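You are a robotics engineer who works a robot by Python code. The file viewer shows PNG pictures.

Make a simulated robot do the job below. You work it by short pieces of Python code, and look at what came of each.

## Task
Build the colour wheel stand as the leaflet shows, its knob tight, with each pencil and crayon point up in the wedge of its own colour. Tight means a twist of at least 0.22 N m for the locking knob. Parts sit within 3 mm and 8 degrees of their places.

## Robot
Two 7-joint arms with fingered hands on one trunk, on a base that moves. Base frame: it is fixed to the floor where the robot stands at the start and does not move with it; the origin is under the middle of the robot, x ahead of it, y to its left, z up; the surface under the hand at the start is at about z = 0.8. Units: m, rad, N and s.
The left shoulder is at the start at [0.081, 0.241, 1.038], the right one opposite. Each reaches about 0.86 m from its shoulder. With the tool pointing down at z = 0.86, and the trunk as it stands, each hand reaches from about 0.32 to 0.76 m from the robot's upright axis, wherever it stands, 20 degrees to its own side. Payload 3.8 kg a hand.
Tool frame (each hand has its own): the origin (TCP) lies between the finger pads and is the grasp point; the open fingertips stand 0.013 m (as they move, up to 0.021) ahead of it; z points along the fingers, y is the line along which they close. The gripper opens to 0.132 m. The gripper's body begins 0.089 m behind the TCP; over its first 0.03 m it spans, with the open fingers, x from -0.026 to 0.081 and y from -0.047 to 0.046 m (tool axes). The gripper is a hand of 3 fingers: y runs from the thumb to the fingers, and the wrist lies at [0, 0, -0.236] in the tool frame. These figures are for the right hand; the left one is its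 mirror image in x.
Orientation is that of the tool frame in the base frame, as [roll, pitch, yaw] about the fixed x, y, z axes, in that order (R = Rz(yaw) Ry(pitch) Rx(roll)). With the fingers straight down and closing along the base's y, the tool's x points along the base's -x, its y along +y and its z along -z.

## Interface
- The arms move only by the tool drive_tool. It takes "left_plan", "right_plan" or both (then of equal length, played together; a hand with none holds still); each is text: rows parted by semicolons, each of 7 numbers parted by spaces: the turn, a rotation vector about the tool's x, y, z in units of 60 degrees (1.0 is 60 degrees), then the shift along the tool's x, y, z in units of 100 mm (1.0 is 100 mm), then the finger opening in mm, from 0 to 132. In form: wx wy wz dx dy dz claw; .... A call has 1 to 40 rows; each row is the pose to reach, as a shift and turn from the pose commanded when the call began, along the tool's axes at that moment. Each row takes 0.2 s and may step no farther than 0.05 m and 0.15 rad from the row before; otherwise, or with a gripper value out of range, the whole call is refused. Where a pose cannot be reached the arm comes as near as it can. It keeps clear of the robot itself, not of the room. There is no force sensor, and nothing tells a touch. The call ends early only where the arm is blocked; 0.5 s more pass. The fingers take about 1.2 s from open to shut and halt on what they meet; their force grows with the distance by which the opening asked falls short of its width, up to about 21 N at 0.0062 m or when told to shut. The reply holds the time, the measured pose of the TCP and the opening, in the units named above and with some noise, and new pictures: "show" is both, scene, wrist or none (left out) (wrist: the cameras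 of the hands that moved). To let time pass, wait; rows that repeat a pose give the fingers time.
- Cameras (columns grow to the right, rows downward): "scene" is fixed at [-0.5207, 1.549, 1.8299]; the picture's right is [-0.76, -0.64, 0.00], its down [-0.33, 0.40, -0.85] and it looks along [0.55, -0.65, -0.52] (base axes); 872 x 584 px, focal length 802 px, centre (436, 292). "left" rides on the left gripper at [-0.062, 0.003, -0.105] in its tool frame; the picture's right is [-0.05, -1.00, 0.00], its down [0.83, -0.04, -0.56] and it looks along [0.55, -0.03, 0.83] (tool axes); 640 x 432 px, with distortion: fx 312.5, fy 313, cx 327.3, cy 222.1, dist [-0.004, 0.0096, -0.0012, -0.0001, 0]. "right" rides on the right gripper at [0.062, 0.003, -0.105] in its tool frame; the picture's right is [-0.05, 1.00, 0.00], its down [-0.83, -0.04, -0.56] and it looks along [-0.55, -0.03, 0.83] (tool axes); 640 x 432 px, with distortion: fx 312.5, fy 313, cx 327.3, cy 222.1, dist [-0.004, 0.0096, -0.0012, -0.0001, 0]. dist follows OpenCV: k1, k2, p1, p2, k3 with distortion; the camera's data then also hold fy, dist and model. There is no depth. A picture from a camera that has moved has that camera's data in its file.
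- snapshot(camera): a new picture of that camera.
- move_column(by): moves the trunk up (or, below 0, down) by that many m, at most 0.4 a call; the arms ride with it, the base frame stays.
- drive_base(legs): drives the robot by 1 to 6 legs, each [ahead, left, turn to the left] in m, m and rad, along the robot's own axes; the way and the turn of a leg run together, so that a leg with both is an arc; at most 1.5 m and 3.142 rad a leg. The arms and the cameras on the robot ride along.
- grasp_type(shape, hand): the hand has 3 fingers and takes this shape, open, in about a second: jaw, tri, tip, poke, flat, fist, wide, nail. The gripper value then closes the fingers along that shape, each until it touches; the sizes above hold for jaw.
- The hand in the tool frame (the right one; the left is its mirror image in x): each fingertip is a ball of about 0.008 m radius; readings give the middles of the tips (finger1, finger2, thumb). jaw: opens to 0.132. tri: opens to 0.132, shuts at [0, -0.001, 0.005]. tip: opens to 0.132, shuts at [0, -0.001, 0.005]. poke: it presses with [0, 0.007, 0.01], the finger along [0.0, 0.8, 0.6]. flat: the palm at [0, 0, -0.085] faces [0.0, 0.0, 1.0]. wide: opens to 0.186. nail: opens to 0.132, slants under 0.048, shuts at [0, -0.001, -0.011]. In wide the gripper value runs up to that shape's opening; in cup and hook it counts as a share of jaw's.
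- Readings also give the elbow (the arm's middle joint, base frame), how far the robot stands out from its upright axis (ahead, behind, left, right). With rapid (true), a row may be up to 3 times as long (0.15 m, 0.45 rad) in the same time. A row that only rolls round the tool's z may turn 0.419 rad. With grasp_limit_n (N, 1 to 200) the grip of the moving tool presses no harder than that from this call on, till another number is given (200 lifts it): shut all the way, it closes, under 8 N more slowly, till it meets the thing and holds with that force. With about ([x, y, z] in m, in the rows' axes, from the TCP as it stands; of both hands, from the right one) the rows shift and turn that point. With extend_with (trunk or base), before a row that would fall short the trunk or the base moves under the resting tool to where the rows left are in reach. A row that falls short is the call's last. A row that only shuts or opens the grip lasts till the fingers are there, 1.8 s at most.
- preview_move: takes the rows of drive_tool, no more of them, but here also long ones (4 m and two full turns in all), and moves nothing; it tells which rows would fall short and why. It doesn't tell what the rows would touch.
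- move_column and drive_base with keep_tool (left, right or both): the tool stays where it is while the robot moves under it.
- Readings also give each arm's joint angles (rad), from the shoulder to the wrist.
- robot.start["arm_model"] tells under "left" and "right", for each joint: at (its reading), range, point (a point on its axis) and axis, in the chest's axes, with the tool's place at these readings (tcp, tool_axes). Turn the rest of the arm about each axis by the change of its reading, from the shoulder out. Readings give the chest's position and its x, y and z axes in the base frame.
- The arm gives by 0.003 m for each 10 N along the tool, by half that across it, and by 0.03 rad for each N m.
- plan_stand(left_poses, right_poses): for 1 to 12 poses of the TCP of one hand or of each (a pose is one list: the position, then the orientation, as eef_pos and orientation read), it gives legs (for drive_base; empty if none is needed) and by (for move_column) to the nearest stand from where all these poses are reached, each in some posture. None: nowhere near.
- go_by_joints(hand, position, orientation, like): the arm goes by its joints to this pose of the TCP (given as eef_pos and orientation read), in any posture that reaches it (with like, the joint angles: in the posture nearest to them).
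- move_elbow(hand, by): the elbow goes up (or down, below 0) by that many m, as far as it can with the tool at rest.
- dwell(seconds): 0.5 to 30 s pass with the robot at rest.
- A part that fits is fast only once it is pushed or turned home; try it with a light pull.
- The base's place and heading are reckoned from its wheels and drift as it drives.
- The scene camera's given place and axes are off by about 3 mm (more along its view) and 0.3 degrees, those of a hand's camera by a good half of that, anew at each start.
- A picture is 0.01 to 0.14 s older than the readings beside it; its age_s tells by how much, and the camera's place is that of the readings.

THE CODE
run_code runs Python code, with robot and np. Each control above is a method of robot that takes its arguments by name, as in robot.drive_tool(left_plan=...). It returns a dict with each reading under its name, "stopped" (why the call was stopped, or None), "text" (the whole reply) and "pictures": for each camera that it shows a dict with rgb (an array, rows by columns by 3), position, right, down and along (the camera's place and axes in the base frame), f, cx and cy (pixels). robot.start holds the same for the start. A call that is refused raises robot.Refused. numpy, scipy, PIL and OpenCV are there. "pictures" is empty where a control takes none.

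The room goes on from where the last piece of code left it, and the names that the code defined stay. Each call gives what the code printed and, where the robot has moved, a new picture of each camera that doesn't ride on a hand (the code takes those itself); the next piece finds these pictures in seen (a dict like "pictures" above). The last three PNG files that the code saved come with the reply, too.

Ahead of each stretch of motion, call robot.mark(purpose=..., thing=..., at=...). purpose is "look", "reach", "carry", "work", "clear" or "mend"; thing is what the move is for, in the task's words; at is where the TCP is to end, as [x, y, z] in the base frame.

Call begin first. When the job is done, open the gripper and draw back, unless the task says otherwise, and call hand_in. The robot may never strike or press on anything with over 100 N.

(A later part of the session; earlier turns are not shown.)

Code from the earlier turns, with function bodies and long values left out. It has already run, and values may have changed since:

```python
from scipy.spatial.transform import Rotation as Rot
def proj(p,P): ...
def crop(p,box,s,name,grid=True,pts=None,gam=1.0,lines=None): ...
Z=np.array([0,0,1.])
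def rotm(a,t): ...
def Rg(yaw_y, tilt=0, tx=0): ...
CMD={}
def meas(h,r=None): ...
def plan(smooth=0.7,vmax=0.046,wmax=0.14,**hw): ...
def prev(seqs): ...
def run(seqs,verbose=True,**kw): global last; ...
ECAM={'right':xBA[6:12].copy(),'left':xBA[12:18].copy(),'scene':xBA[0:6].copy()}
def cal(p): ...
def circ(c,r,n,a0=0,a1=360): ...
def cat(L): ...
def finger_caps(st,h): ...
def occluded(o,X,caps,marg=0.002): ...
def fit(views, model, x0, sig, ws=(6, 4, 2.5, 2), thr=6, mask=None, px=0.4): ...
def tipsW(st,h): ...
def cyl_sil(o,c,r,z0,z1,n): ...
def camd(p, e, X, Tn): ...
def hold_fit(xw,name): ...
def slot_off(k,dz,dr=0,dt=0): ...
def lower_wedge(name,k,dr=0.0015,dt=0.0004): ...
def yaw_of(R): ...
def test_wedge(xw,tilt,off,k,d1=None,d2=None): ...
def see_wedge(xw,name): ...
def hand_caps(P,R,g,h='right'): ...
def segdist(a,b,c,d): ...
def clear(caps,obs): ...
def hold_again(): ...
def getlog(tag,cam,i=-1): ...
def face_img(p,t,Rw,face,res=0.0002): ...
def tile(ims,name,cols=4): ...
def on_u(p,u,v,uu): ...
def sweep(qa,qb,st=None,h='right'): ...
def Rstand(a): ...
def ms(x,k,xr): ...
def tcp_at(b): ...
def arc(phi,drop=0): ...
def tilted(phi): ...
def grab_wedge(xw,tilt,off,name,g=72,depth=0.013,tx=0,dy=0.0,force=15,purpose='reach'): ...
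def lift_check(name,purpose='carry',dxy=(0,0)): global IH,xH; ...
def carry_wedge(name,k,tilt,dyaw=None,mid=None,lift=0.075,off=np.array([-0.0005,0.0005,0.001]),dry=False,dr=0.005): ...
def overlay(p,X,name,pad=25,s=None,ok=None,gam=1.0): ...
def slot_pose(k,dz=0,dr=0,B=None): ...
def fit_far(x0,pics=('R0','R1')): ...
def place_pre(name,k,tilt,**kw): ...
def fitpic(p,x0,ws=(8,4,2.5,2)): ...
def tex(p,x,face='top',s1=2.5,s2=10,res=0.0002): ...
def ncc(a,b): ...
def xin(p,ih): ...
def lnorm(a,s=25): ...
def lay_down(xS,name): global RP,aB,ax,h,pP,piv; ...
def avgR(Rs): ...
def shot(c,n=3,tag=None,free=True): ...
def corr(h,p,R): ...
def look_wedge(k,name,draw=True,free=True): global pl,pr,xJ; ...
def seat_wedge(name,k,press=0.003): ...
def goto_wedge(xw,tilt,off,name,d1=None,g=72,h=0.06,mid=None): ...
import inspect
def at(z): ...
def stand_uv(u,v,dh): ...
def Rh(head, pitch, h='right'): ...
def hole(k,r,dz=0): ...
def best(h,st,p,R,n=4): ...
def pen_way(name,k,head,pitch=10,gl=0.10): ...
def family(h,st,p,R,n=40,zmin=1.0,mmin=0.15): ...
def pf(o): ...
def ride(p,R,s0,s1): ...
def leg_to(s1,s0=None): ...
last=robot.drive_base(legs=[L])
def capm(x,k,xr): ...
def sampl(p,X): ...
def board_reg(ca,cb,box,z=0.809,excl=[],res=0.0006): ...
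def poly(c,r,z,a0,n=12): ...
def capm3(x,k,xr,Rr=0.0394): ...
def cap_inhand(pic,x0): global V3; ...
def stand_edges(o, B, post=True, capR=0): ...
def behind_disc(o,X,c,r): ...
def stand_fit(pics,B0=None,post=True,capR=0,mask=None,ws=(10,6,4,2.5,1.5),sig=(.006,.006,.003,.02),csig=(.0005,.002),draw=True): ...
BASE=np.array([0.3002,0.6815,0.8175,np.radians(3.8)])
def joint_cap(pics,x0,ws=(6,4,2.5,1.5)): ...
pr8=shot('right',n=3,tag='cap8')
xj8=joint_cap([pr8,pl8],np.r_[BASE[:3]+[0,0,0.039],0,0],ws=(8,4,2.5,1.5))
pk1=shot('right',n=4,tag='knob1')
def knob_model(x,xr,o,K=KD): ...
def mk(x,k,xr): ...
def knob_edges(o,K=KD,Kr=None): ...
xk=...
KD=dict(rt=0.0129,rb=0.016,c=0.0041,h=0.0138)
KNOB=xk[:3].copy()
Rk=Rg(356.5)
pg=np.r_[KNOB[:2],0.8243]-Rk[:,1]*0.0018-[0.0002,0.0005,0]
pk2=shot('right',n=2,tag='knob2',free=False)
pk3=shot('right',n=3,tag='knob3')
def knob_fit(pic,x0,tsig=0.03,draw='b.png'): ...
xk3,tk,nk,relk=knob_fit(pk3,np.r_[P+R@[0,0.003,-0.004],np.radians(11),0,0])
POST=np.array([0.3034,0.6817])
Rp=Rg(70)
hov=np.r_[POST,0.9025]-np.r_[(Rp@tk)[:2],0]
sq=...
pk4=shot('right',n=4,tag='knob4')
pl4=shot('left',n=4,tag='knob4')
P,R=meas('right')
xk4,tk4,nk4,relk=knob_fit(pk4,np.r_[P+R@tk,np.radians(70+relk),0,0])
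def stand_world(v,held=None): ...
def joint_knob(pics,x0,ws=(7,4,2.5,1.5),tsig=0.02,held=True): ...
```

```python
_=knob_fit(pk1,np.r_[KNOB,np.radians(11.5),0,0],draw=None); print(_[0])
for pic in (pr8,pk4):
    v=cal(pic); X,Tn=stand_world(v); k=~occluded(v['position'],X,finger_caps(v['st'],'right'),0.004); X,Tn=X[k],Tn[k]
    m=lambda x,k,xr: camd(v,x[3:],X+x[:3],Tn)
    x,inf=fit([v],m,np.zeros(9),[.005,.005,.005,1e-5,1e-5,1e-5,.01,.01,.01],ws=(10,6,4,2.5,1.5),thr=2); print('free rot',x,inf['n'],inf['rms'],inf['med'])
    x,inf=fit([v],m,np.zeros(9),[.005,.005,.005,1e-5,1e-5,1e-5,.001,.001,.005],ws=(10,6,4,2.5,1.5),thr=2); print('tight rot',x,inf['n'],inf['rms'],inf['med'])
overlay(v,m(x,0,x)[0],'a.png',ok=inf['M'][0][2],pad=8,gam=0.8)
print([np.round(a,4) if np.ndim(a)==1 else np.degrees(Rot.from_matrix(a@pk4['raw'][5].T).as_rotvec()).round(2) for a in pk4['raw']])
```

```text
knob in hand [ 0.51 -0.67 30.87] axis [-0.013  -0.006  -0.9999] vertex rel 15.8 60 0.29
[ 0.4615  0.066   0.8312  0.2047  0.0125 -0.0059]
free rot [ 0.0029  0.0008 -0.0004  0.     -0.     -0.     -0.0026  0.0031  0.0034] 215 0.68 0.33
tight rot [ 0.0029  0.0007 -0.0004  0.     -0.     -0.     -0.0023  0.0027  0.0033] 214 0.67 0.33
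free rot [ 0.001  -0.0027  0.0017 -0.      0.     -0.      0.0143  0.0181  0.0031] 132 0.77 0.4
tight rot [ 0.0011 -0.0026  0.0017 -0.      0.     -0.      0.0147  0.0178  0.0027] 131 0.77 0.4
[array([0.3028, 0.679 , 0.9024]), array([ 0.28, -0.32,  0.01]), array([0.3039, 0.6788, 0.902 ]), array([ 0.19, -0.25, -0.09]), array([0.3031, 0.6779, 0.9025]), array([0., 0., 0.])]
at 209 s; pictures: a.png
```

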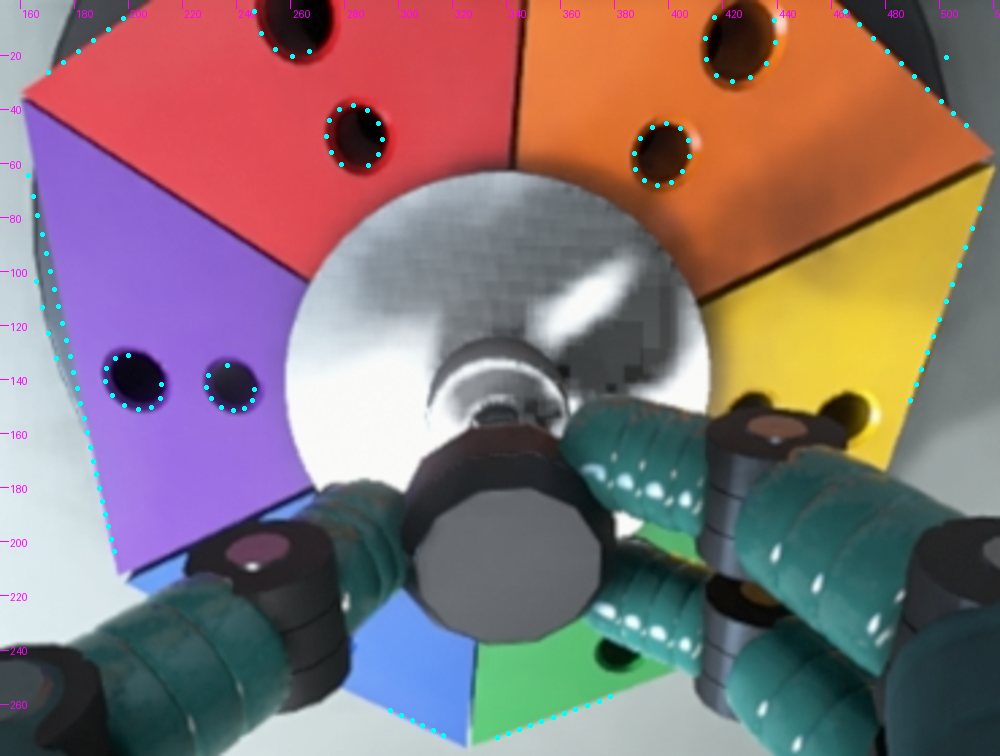

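```python
CAPX=xj8[:3]-BASE[:3]; CS=1+xj8[5]; CB=xj8[6]
def cap_world(v):
    c=BASE[:3]+CAPX; o=v['position']-c; a=np.degrees(np.arctan2(o[1],o[0]))
    L=[circ(c+[0,0,CB],0.0129*CS,24,a-85,a+85),circ(c-[0,0,0.001],0.0394*CS,50,a-80,a+80),circ(c,0.0394*CS,20,a+100,a+160),circ(c,0.0394*CS,20,a+200,a+260)]
    L+=cyl_sil(v['position'],c,0.0129*CS,c[2]+0.002,c[2]+0.009,6)[0]
    return cat(L)
def joint_knob(pics,x0,ws=(7,4,2.5,1.5),tsig=0.015,rsig=0.0005):
    views=[cal(p) for p in pics]; nv=len(views); E=[]; 
    for v in views:
        X,Tn=cap_world(v)
        if v['cam']=='left': X2,T2=stand_world(v); k=np.linalg.norm(X2[:,:2]-BASE[:2],axis=1)>0.056; X,Tn=np.vstack([X,X2[k]]),np.vstack([Tn,T2[k]])
        k=~behind_disc(v['position'],X,x0[:3]-[0,0,0.004],0.0175)&~behind_disc(v['position'],X,x0[:3]-[0,0,0.014],0.0175)
        X,Tn=X[k],Tn[k]; caps=finger_caps(v['st'],'right')+finger_caps(v['st'],'left'); k=~occluded(v['position'],X,caps,0.003); E.append((X[k],Tn[k]))
    sts=[v.pop('st') for v in views]
    def m(x,k,xr):
        K={n:val*(1+x[6]) for n,val in KD.items()}
        X,Tn=knob_model(x,xr,views[k]['position'],K); return camd(views[k],x[7+6*k:13+6*k],np.vstack([E[k][0],X]),np.vstack([E[k][1],Tn]))
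    def msk_(k,X,x):
        n=len(E[k][0]); ok=np.ones(len(X),bool); o=views[k]['position']; Xk=X[n:]
        caps=finger_caps(sts[k],'right'); oc=np.zeros(len(Xk),bool); D=Xk-o; L=np.linalg.norm(D,axis=1); D/=L[:,None]
        for a,b,r in caps:
            for s in np.linspace(0,1,7):
                c=a+(b-a)*s-o; t=D@c; dd=np.linalg.norm(c-D*t[:,None],axis=1); oc|=(dd<r+0.0005)&(t<L+0.002)
        ok[n:]=~oc; return ok
    sg=np.concatenate([[.003]*3+([rsig]*3 if p['cam']=='right' else [.004]*3) for p in pics])
    x,inf=fit(views,m,np.r_[x0[:6],0,np.zeros(6*nv)],np.r_[.003,.003,.004,.1,tsig,tsig,.02,sg],ws=ws,thr=2.0,mask=msk_)
    for k in range(nv):
        uv=proj(views[k],m(x,k,x)[0]); c=proj(views[k],x[:3])[0]; w=45 if pics[k]['cam']=='left' else 100
        crop(pics[k],(int(c[0]-w),int(c[1]-w*1.5),int(c[0]+w),int(c[1]+w*0.5)),450/w,'abc'[k]+'.png',pts=uv[inf['M'][k][2]] if len(uv)==len(inf['M'][k][2]) else uv,gam=0.6)
    ax_=Rot.from_rotvec([x[4],x[5],0]).as_matrix()@Z
    print('knob top-post mm',((x[:3]-BASE[:3])*1000).round(2),'bottom',((x[:3]-ax_*0.0195-BASE[:3])*1000).round(2),'tilt',np.degrees(x[4:6]).round(2),'yaw %.1f'%np.degrees(x[3]),'scale %.3f'%x[6],inf['n'],inf['rms'],inf['med'],'\n',x[7:].reshape(-1,6)); return x
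xj=joint_knob([pk4,pl4],xk4-np.r_[0.003,0,0,0,0,0],ws=(10,7,4,2.5,1.5))
```

```text
knob top-post mm [ 2.82 -0.83 92.28] bottom [ 2.54 -1.1  72.78] tilt [-0.79  0.82] yaw 86.0 scale -0.017 616 0.43 0.23 
 [[ 0.0016  0.0003 -0.0009  0.0001  0.0001  0.    ]
 [ 0.001  -0.0008  0.0011  0.0009 -0.0034 -0.0042]]
at 209 s; pictures: a.png, b.png
```

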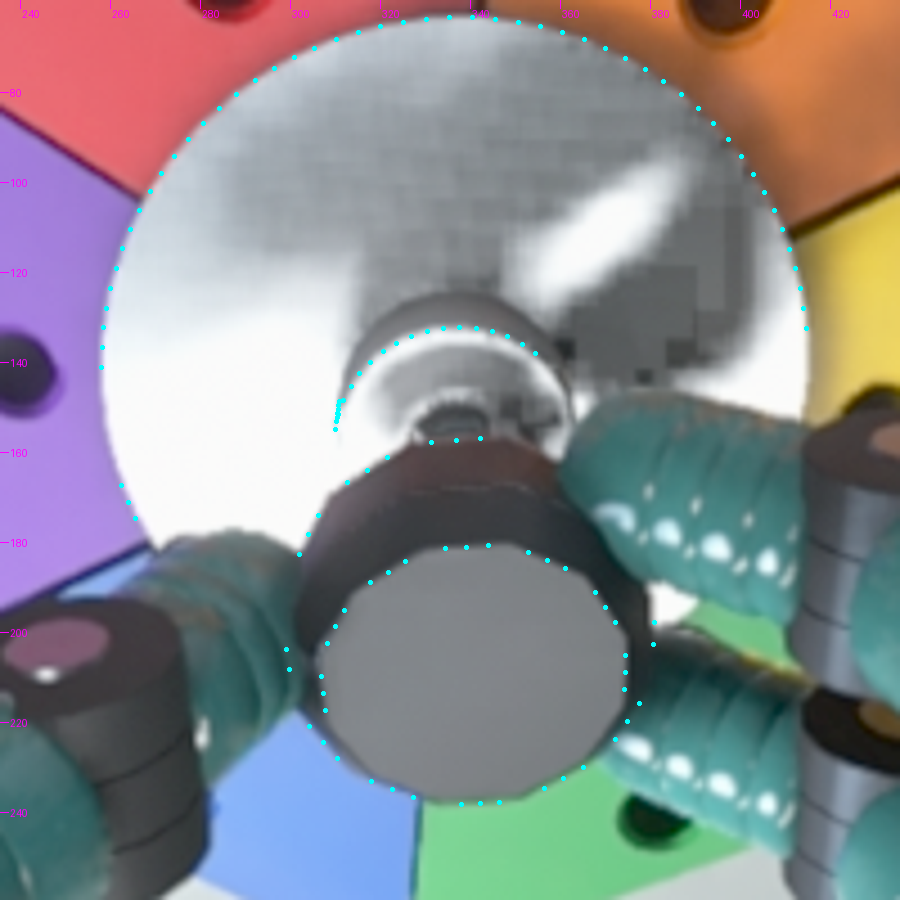

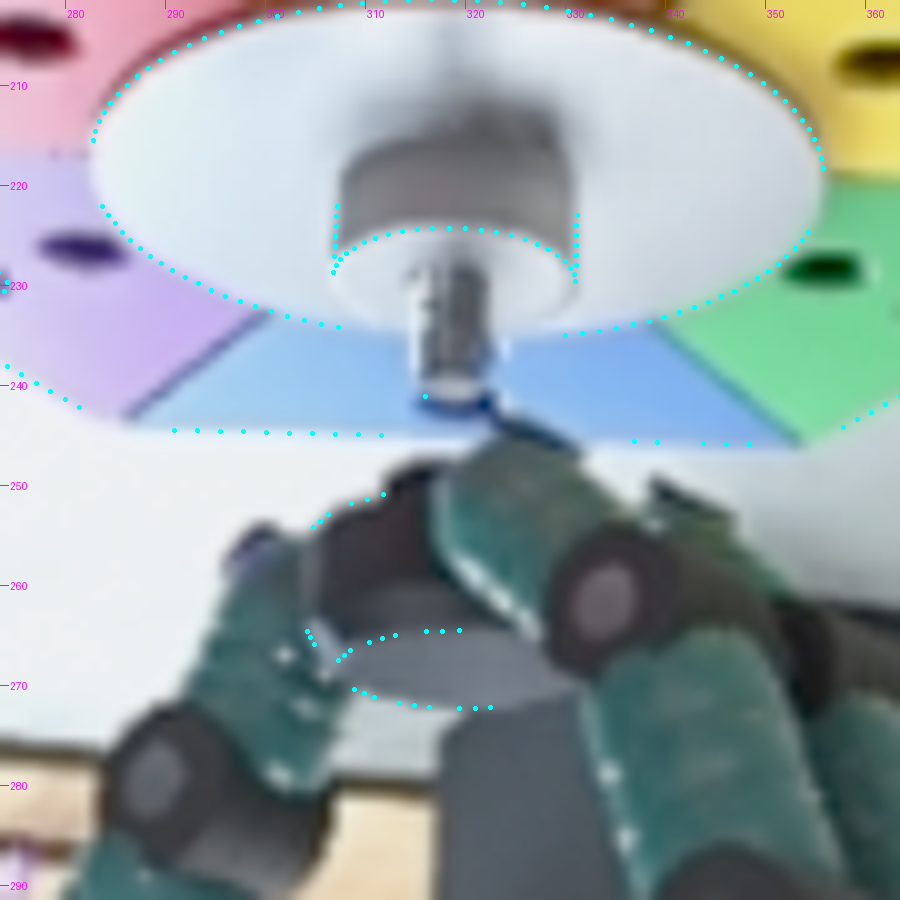

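```python
p,R,g=CMD['right']; dv=np.array([-0.0024,0.0008,-0.0075])
robot.mark(purpose='carry',thing='locking knob',at=list(p+dv))
run({'right':[(p+dv*[0.8,0.8,0.5],R,0),(p+dv,R,0)]})
pk5=shot('right',n=4,tag='knob5'); pl5=shot('left',n=4,tag='knob5')
xj5=joint_knob([pk5,pl5],xj[:6]+np.r_[dv,0,0,0])
```

```text
right t=210.0 pos [0.3024 0.678  0.8963] err mm [ 1.7 -0.7  1.3] rot deg [ 0.24 -0.27 -0.14] grip 0.0221 q [ 138.    7.  -83.   60.  -72.   87. -157.]
knob top-post mm [ 0.68 -1.16 85.29] bottom [ 0.4  -1.38 65.79] tilt [-0.67  0.8 ] yaw 85.8 scale -0.017 593 0.42 0.23 
 [[ 0.0024  0.0005 -0.0008  0.0001  0.      0.    ]
 [ 0.0009 -0.0007  0.0011  0.0014 -0.0032 -0.0043]]
at 210 s; pictures: scene, a.png, b.png
```

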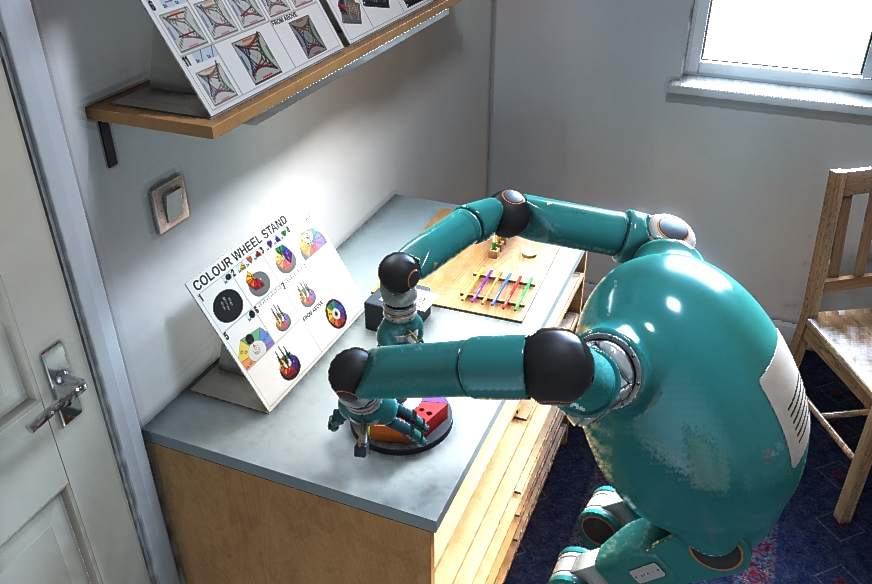

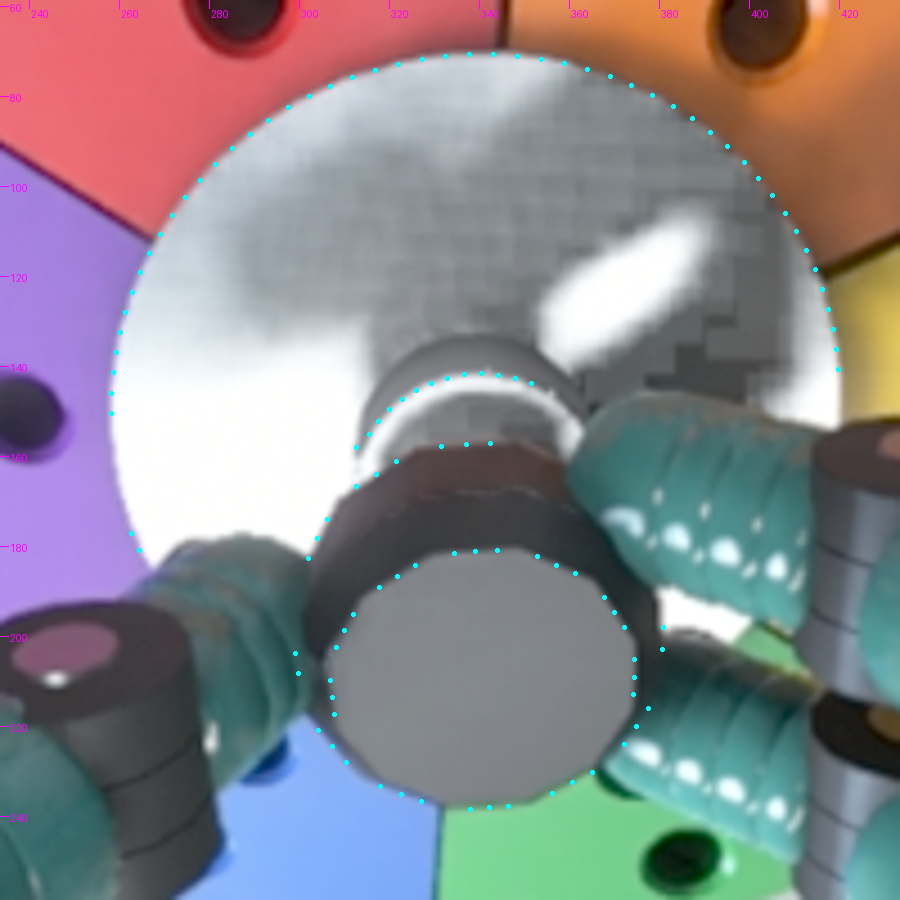

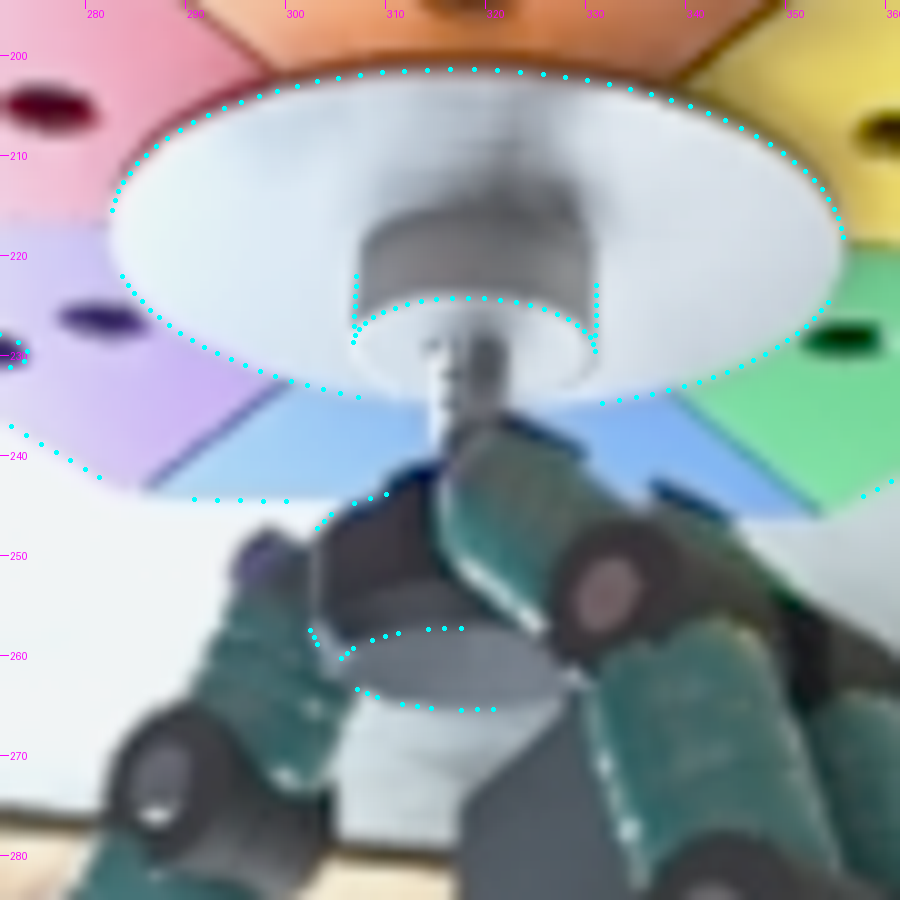

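```python
p,R,g=CMD['right']; p=p+[-0.0004,0.0013,0]
robot.mark(purpose='carry',thing='locking knob',at=list(p-[0,0,0.007]))
run({'right':[(p-[0,0,z],R,0) for z in (0.002,0.0045,0.007)]})
pk6=shot('right',n=4,tag='knob6',free=False); pl6=shot('left',n=4,tag='knob6')
xj6=joint_knob([pk6,pl6],xj5[:6]+np.r_[-0.0004,0.0013,-0.006,0,0,0])
P,R=meas('right'); _=knob_fit(pk6,np.r_[P+R@tk4,xj6[3],0,0],draw=None)
```

```text
right t=211.1 pos [0.3017 0.6806 0.8877] err mm [ 1.4  0.6 -0.3] rot deg [-0.1   0.16 -0.14] grip 0.0221 q [ 138.    6.  -85.   58.  -71.   86. -157.]
knob top-post mm [-0.11  0.91 78.31] bottom [-0.47  0.65 58.82] tilt [-0.76  1.05] yaw 86.1 scale -0.013 558 0.43 0.25 
 [[ 0.0024  0.0005 -0.0002  0.      0.      0.    ]
 [ 0.0012 -0.0015  0.0015 -0.001  -0.0014 -0.0031]]
knob in hand [ 0.87  3.6  -8.16] axis [-0.018   0.0166 -0.9997] vertex rel 15.8 50 0.37
at 211 s; pictures: scene, a.png, b.png
```

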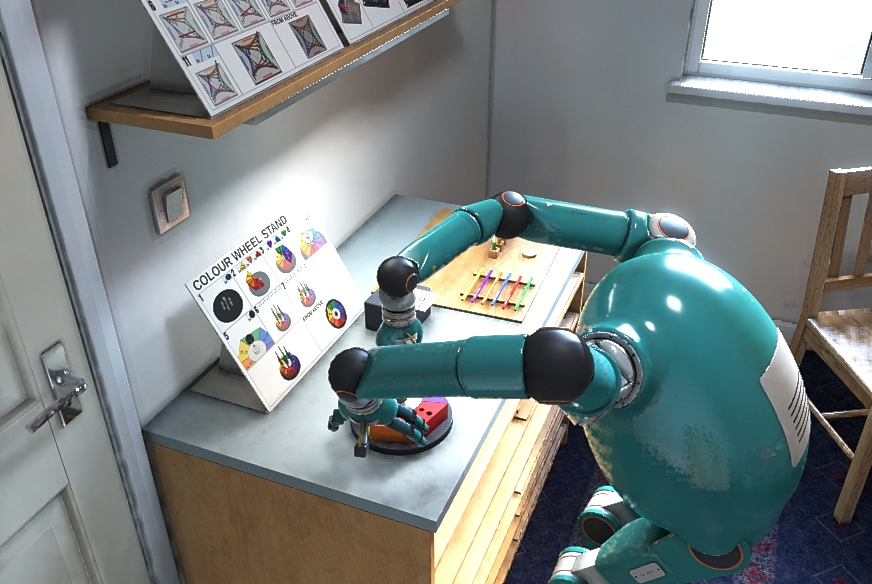

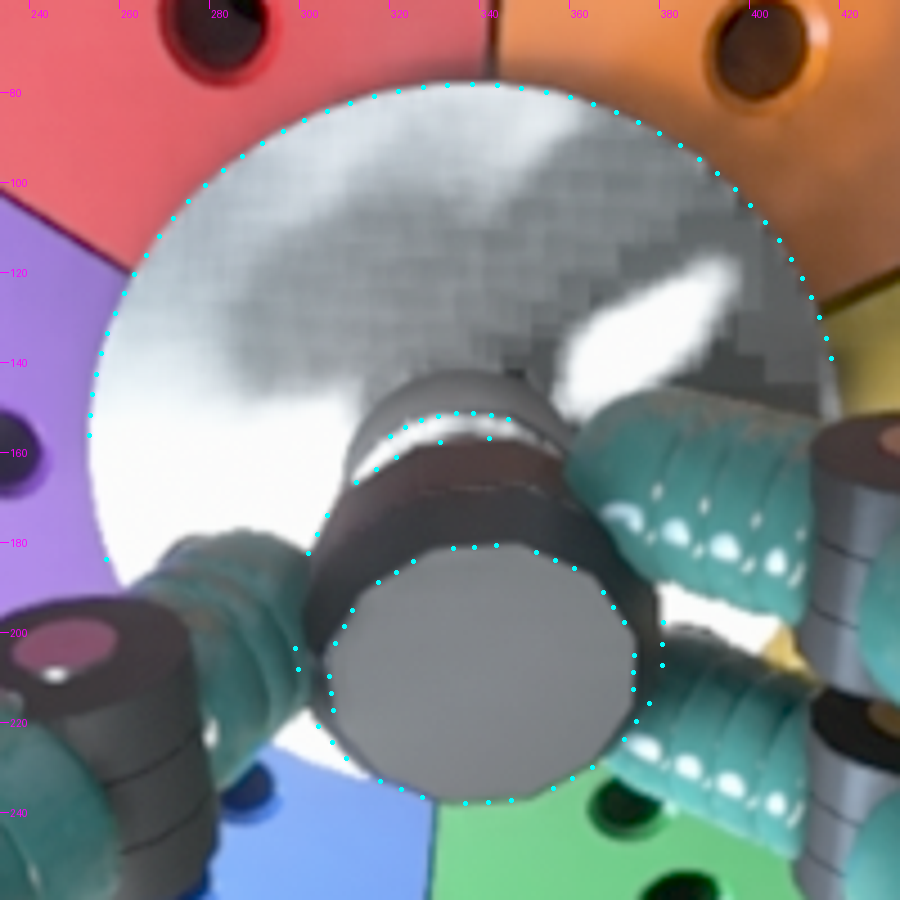

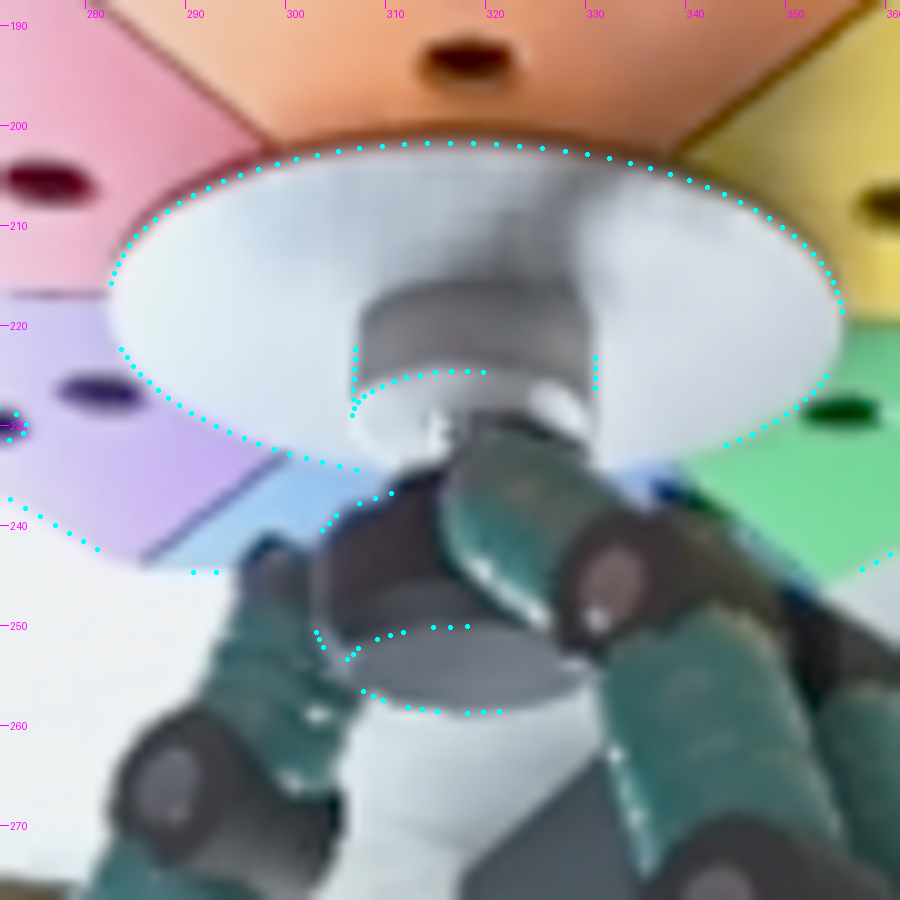

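```python
p,R,g=CMD['right']; p=p+[0.0003,-0.0005,0]
robot.mark(purpose='work',thing='locking knob',at=list(p-[0,0,0.003]))
run({'right':[(p-[0,0,z],R,0) for z in (0.0015,0.003)]})
pk7=shot('right',n=4,tag='knob7',free=False); pl7=shot('left',n=4,tag='knob7')
xj7=joint_knob([pk7,pl7],xj6[:6]+np.r_[0.0003,-0.0005,-0.002,0,0,0])
P,R=meas('right'); _=knob_fit(pk7,np.r_[P+R@tk4,xj6[3],0,0],draw=None)
```

```text
right t=211.8 pos [0.3018 0.6795 0.8852] err mm [ 1.2 -0.   0.2] rot deg [ 0.03 -0.01  0.03] grip 0.0217 q [ 138.    6.  -85.   59.  -72.   86. -157.]
knob top-post mm [ 0.11 -0.3  75.18] bottom [ 0.22 -0.14 55.69] tilt [ 0.49 -0.31] yaw 86.1 scale -0.009 542 0.45 0.23 
 [[ 0.0025  0.0008  0.0006  0.      0.      0.    ]
 [ 0.0011 -0.0015  0.0014 -0.0012 -0.0012 -0.0045]]
knob in hand [ 1.01  3.15 -8.18] axis [-0.0112 -0.0108 -0.9999] vertex rel 15.8 49 0.28
at 212 s; pictures: scene, a.png, b.png
```

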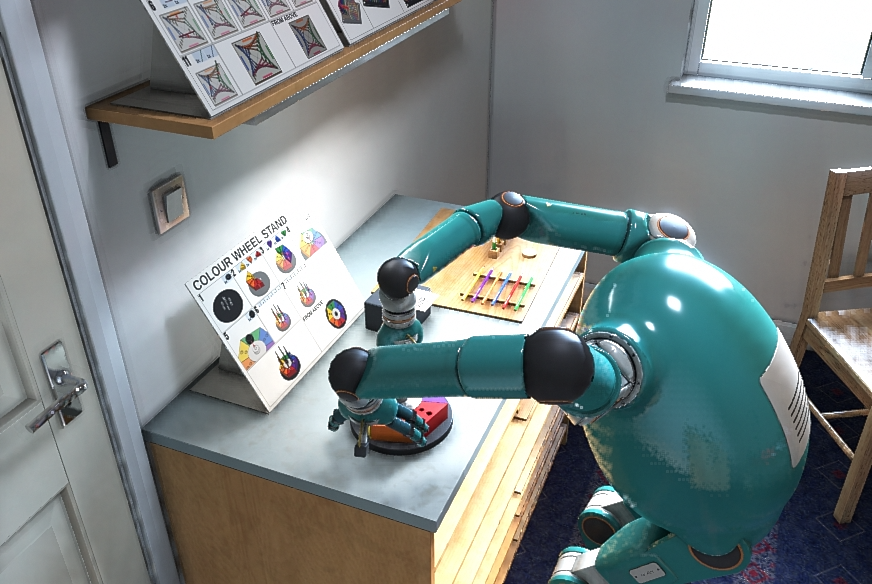

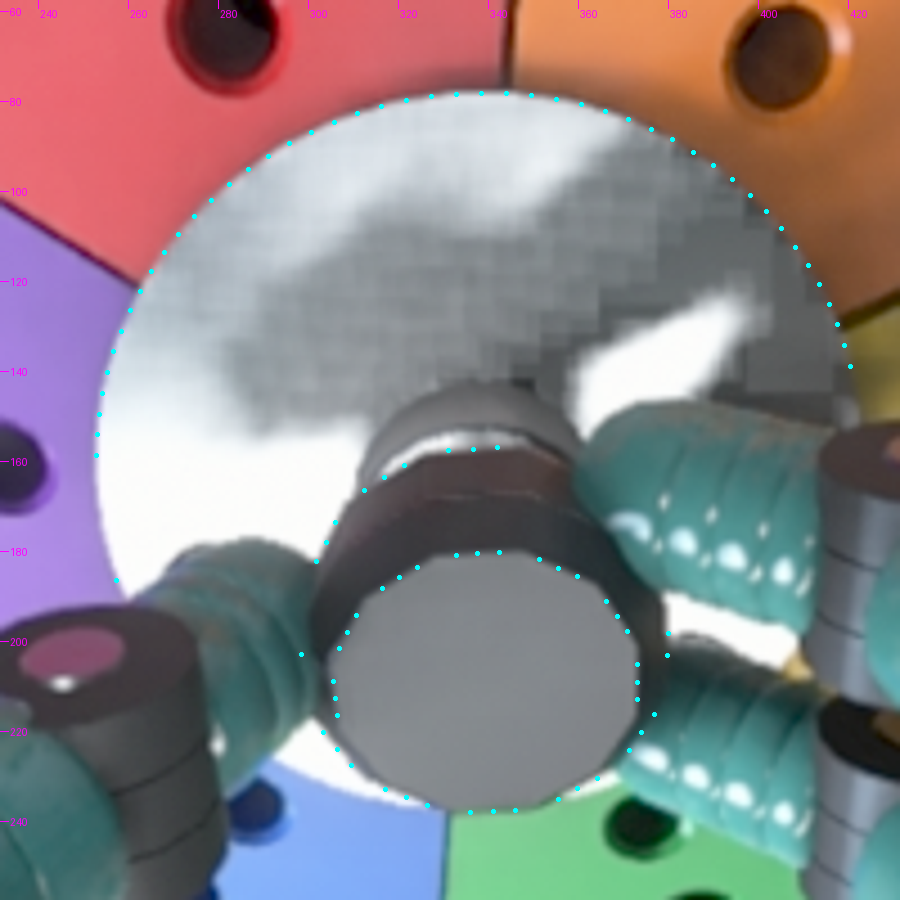

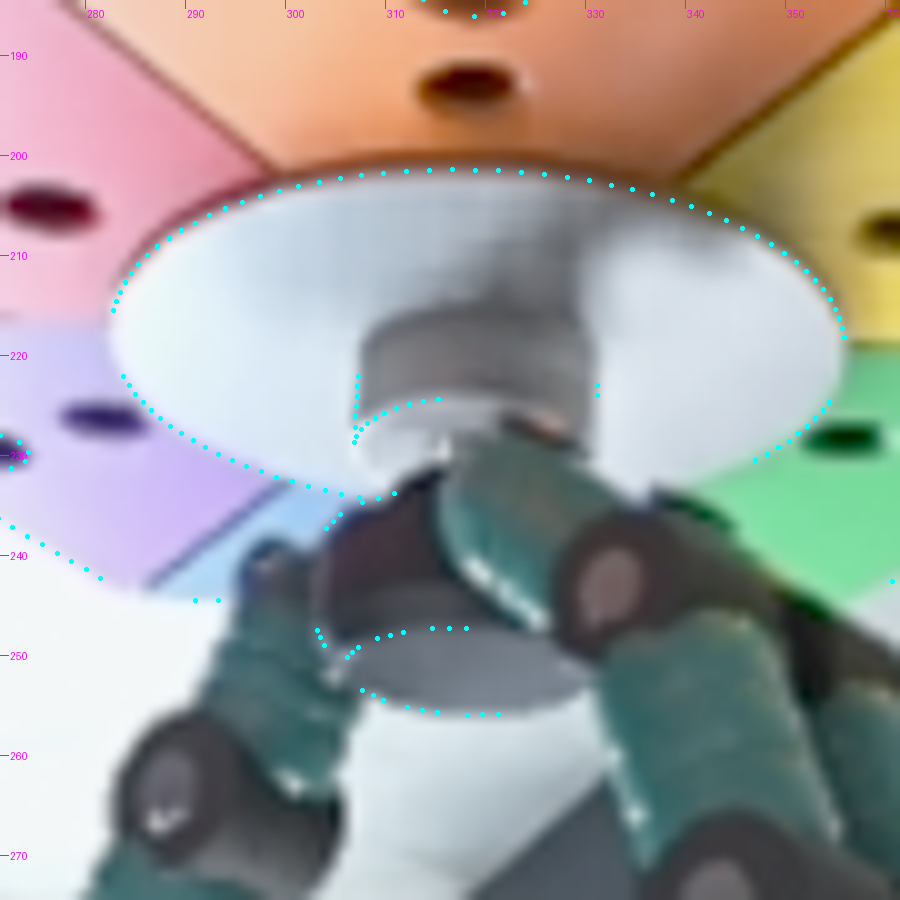

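```python
tk=np.array([0.0009,0.0032,0]); p,R,g=CMD['right']; AX=p+R@tk; print(AX)
def screw_rows(y0,y1,z0,z1,g=0,step=8.3,t=None):
    t=tk if t is None else t
    n=int(np.ceil(abs(y1-y0)/step)); out=[]
    for s in np.linspace(0,1,n+1)[1:]:
        R=Rg(y0+(y1-y0)*s); out.append((np.r_[AX[:2],z0+(z1-z0)*s]-np.r_[(R@t)[:2],0],R,g))
    return out
z0=p[2]
try: prev({'right':screw_rows(70,-40,z0,z0-0.0015,step=20)})
except Exception as e: print('refused',e)
robot.mark(purpose='work',thing='locking knob',at=[AX[0],AX[1],z0-0.004])
run({'right':screw_rows(70,-38,z0-0.0008,z0-0.0018)})
def knob_look(tag,xprev,dyaw,dz):
    a=shot('right',n=4,tag=tag,free=False); b=shot('left',n=4,tag=tag)
    x=joint_knob([a,b],xprev[:6]*[1,1,1,1,0,0]+np.r_[0,0,dz,np.radians(dyaw),0,0])
    P,R=meas('right'); knob_fit(a,np.r_[P+R@[0.001,0.003,-0.008],x[3],0,0],draw=None); stand_fit([b],post=False,capR=0.039,draw=False,ws=(6,4,2.5,1.5)); print(last['right_fingertips'])
    return x,a,b
xj8k,pk8,pl8k=knob_look('knob8',xj7,-108,-0.001)
```

```text
[0.3008 0.6828 0.885 ]
rows 6 | every row is in reach
right fingertips at the last pose, as now bent (base frame): [[0.319, 0.683, 0.879], [0.306, 0.663, 0.879], [0.284, 0.697, 0.88]]
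right t=215.0 pos [0.3019 0.6837 0.8847] err mm [ 4.1 -0.4  1.5] rot deg [-0.13 -0.16 -0.32] grip 0.0216 q [143.   5. -94.  58. -62.  81. -51.]
knob top-post mm [ 0.54 -4.76 73.51] bottom [ 0.54 -4.81 54.01] tilt [-0.15 -0.01] yaw -21.5 scale 0.115 520 0.51 0.24 
 [[ 0.0005 -0.0054  0.0091  0.      0.      0.    ]
 [ 0.0014 -0.0013  0.0015 -0.0008 -0.0022 -0.0046]]
knob in hand [ 1.12  4.17 -8.55] axis [-0.004   0.0103 -0.9999] vertex rel 17.9 49 0.38
stand [0.3011 0.6815 0.8152] yaw 3.74 384 0.48 0.22 cam [[ 0.     -0.      0.     -0.0022 -0.0004 -0.0043]]
[[0.0121, 0.0179, 0.005], [-0.0115, 0.0198, 0.005], [0.0006, -0.0181, 0.004]]
at 215 s; pictures: scene, a.png, b.png
```

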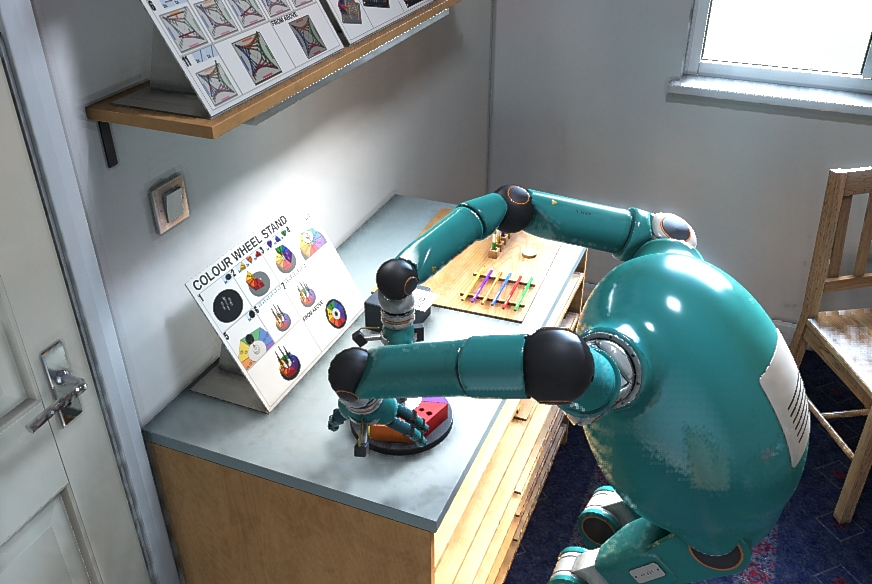

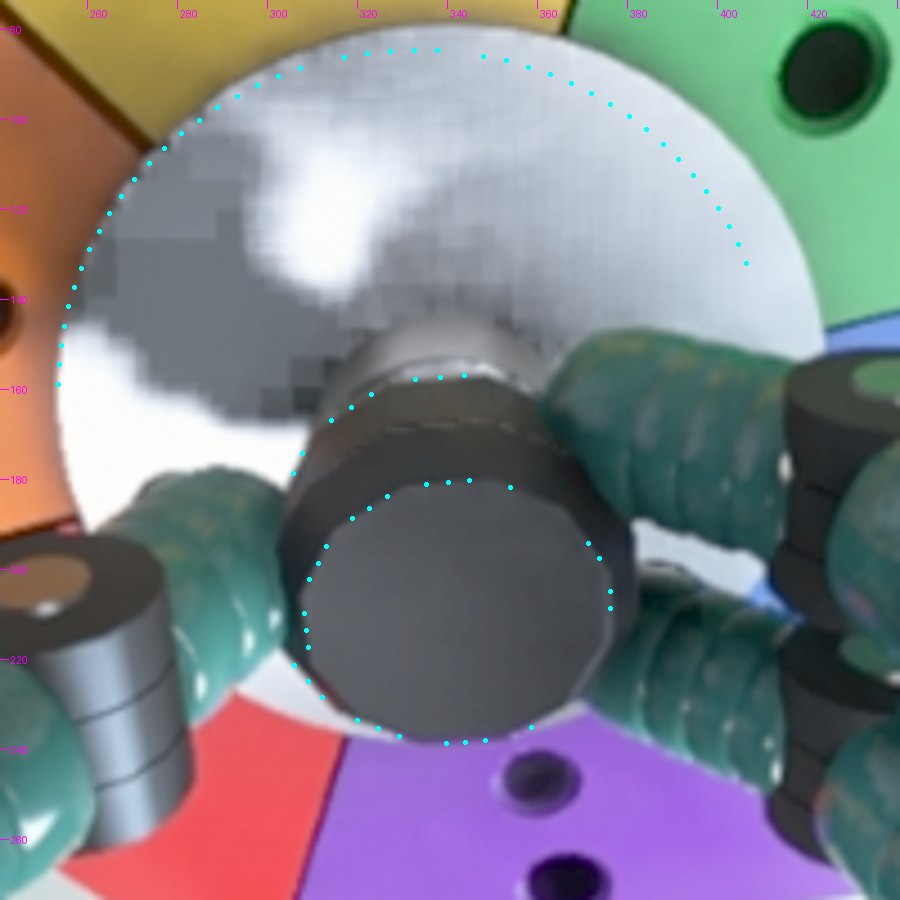

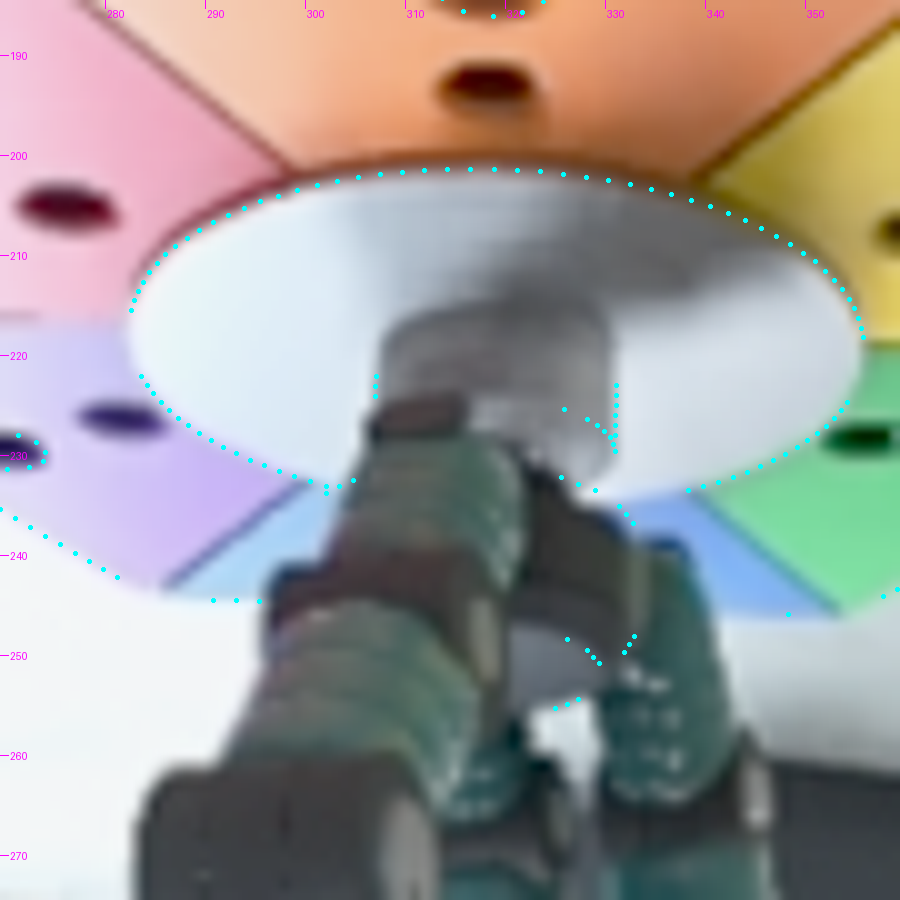

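```python
_cal=cal if '_cal' not in globals() else _cal
COFF={'right':np.array([0.0027,0.0003,0.0]),'left':np.array([0.0005,-0.0003,-0.0018]),'scene':np.zeros(3)}
def calw(p):
    v=_cal(p); v['position']=v['position']-COFF[p['cam']]; return v
src=inspect.getsource(joint_knob).replace('views=[cal(p) for p in pics]','views=[calw(p) for p in pics]'); exec(src)
xa=joint_knob([pk7,pl7],xj7[:6]); 
xj8k=joint_knob([pk8,pl8k],np.r_[BASE[:3]+[0,0,0.0745],np.radians(-21.5),0,0],ws=(8,6,4,2.5,1.5))
```

```text
knob top-post mm [ 0.02 -0.28 75.24] bottom [ 0.13 -0.11 55.74] tilt [ 0.5  -0.35] yaw 86.1 scale -0.010 542 0.44 0.23 
 [[ 0.0012 -0.0011 -0.0008  0.      0.      0.    ]
 [ 0.0009 -0.0002  0.0001 -0.0012 -0.0011 -0.0044]]
knob top-post mm [ 0.49  0.25 75.11] bottom [ 0.37  0.24 55.61] tilt [-0.02  0.34] yaw -20.5 scale -0.013 531 0.44 0.23 
 [[ 0.0013 -0.001  -0.0009 -0.     -0.     -0.    ]
 [ 0.001   0.0001  0.0002 -0.0008 -0.0019 -0.0044]]
at 215 s; pictures: a.png, b.png
```

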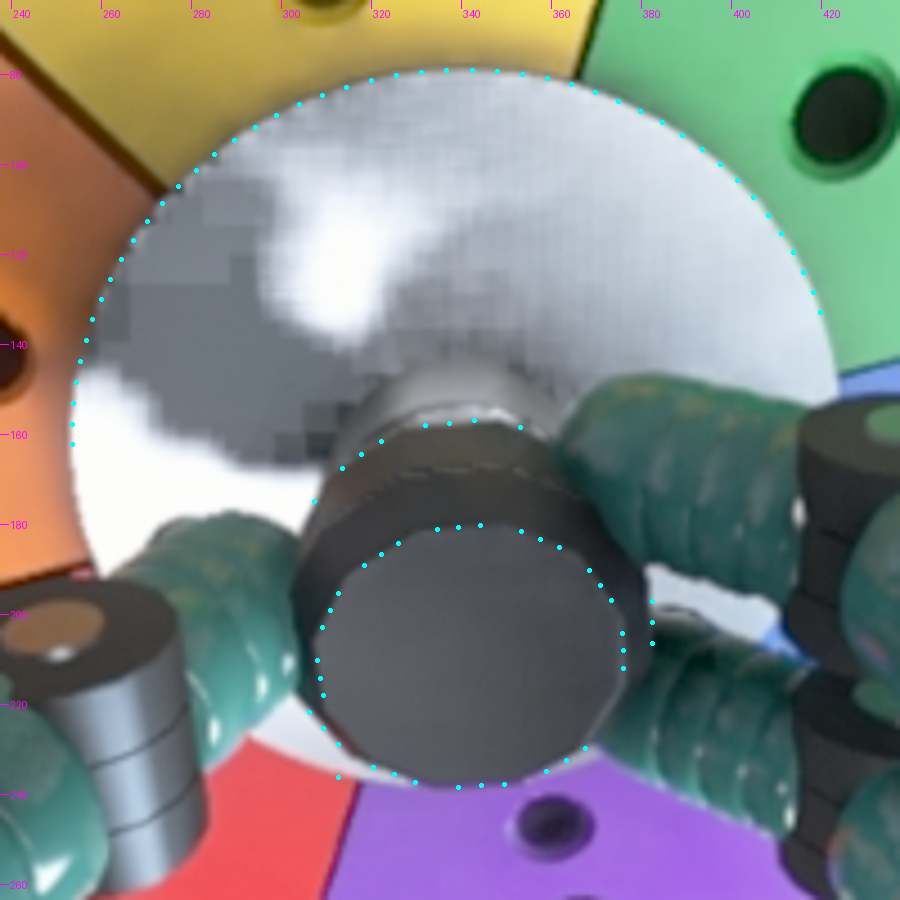

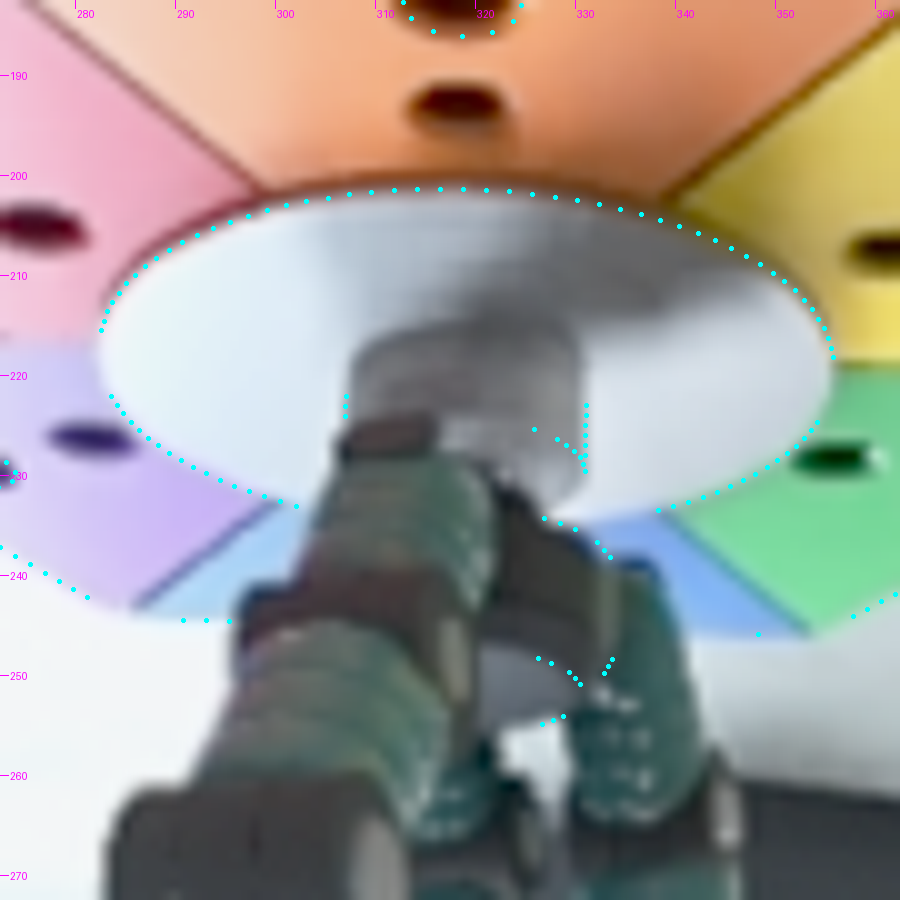

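```python
ECAM['right']=np.array([-0.0021,0.0015,0.0007,0,-0.001,-0.001])
AX=np.array([0.3028,0.6818,0]); tk=np.array([-0.0004,0.0023,0])
zc=CMD['right'][0][2]
robot.mark(purpose='work',thing='locking knob',at=[AX[0],AX[1],zc-0.001])
run({'right':screw_rows(-38,-248,zc+0.0003,zc-0.0005,step=15)}); print(last["right joints allow a turn about the tool's z of"])
xj9,pk9,pl9k=knob_look('knob9',np.r_[BASE[:3]+[0,0,0.075],xj8k[3],0,0],-210,-0.0007)
```

```text
Traceback (most recent call last):
  File "code122", line 5, in <module>
    run({'right':screw_rows(-38,-248,zc+0.0003,zc-0.0005,step=15)}); print(last["right joints allow a turn about the tool's z of"])
    ~~~^^^^^^^^^^^^^^^^^^^^^^^^^^^^^^^^^^^^^^^^^^^^^^^^^^^^^^^^^^^^
  File "code15", line 47, in run
    r=robot.drive_tool(**{h+'_plan':rows_txt(h,s[a:a+40]) for h,s in seqs.items()},**kw); last=r
Refused: row 1 steps farther than a row can; nothing moved
at 215 s; pictures: scene
```

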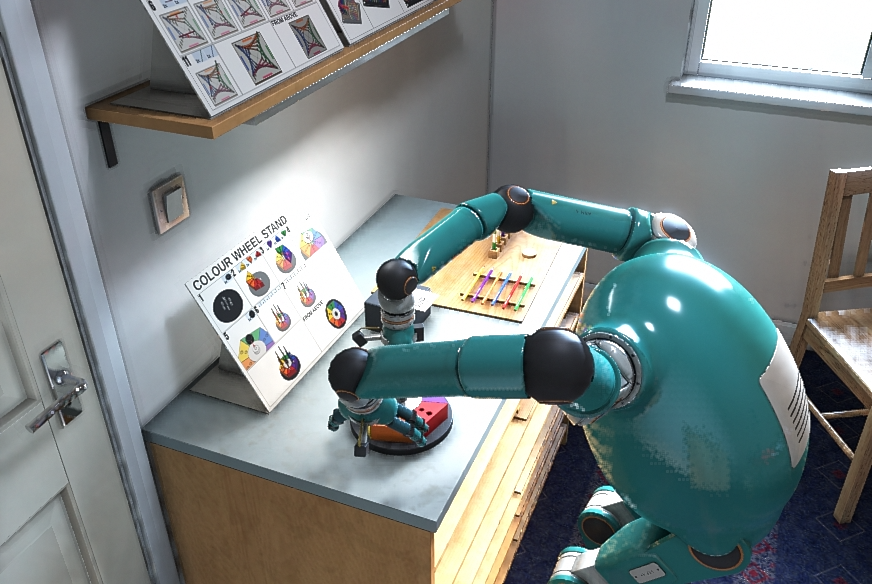

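```python
rows=screw_rows(-38,-46,zc,zc+0.0003)+screw_rows(-46,-248,zc+0.0003,zc-0.0005,step=15)
try: run({'right':rows})
except robot.Refused as e:
    print('refused',e); run({'right':screw_rows(-38,-248,zc+0.0003,zc-0.0005)})
print(last["right joints allow a turn about the tool's z of"])
xj9,pk9,pl9k=knob_look('knob9',np.r_[BASE[:3]+[0,0,0.075],xj8k[3],0,0],-210,-0.0007)
```

```text
right t=218.4 pos [0.3033 0.6781 0.8842] err mm [ 0.  -1.4  1.5] rot deg [ 0.29 -0.01 -0.25] grip 0.0216 q [ 157.    2. -120.   59.  -30.   68.  146.]
[0.698, -5.76]
knob top-post mm [ 1.29  0.22 71.86] bottom [ 1.27  0.39 52.36] tilt [0.52 0.04] yaw -229.9 scale 0.008 508 0.43 0.22 
 [[-0.0007 -0.0004 -0.0012  0.      0.      0.    ]
 [ 0.0003 -0.0005 -0.0002  0.0005 -0.003  -0.0063]]
knob in hand [-0.1   2.39 -8.39] axis [-0.0063 -0.0034 -1.    ] vertex rel 18.0 53 0.47
stand [0.2999 0.6814 0.815 ] yaw 3.64 387 0.48 0.24 cam [[-0.     -0.      0.     -0.0006 -0.0003 -0.0071]]
[[0.0121, 0.0179, 0.005], [-0.0115, 0.0198, 0.005], [0.0001, -0.0197, 0.0033]]
at 218 s; pictures: scene, a.png, b.png
```

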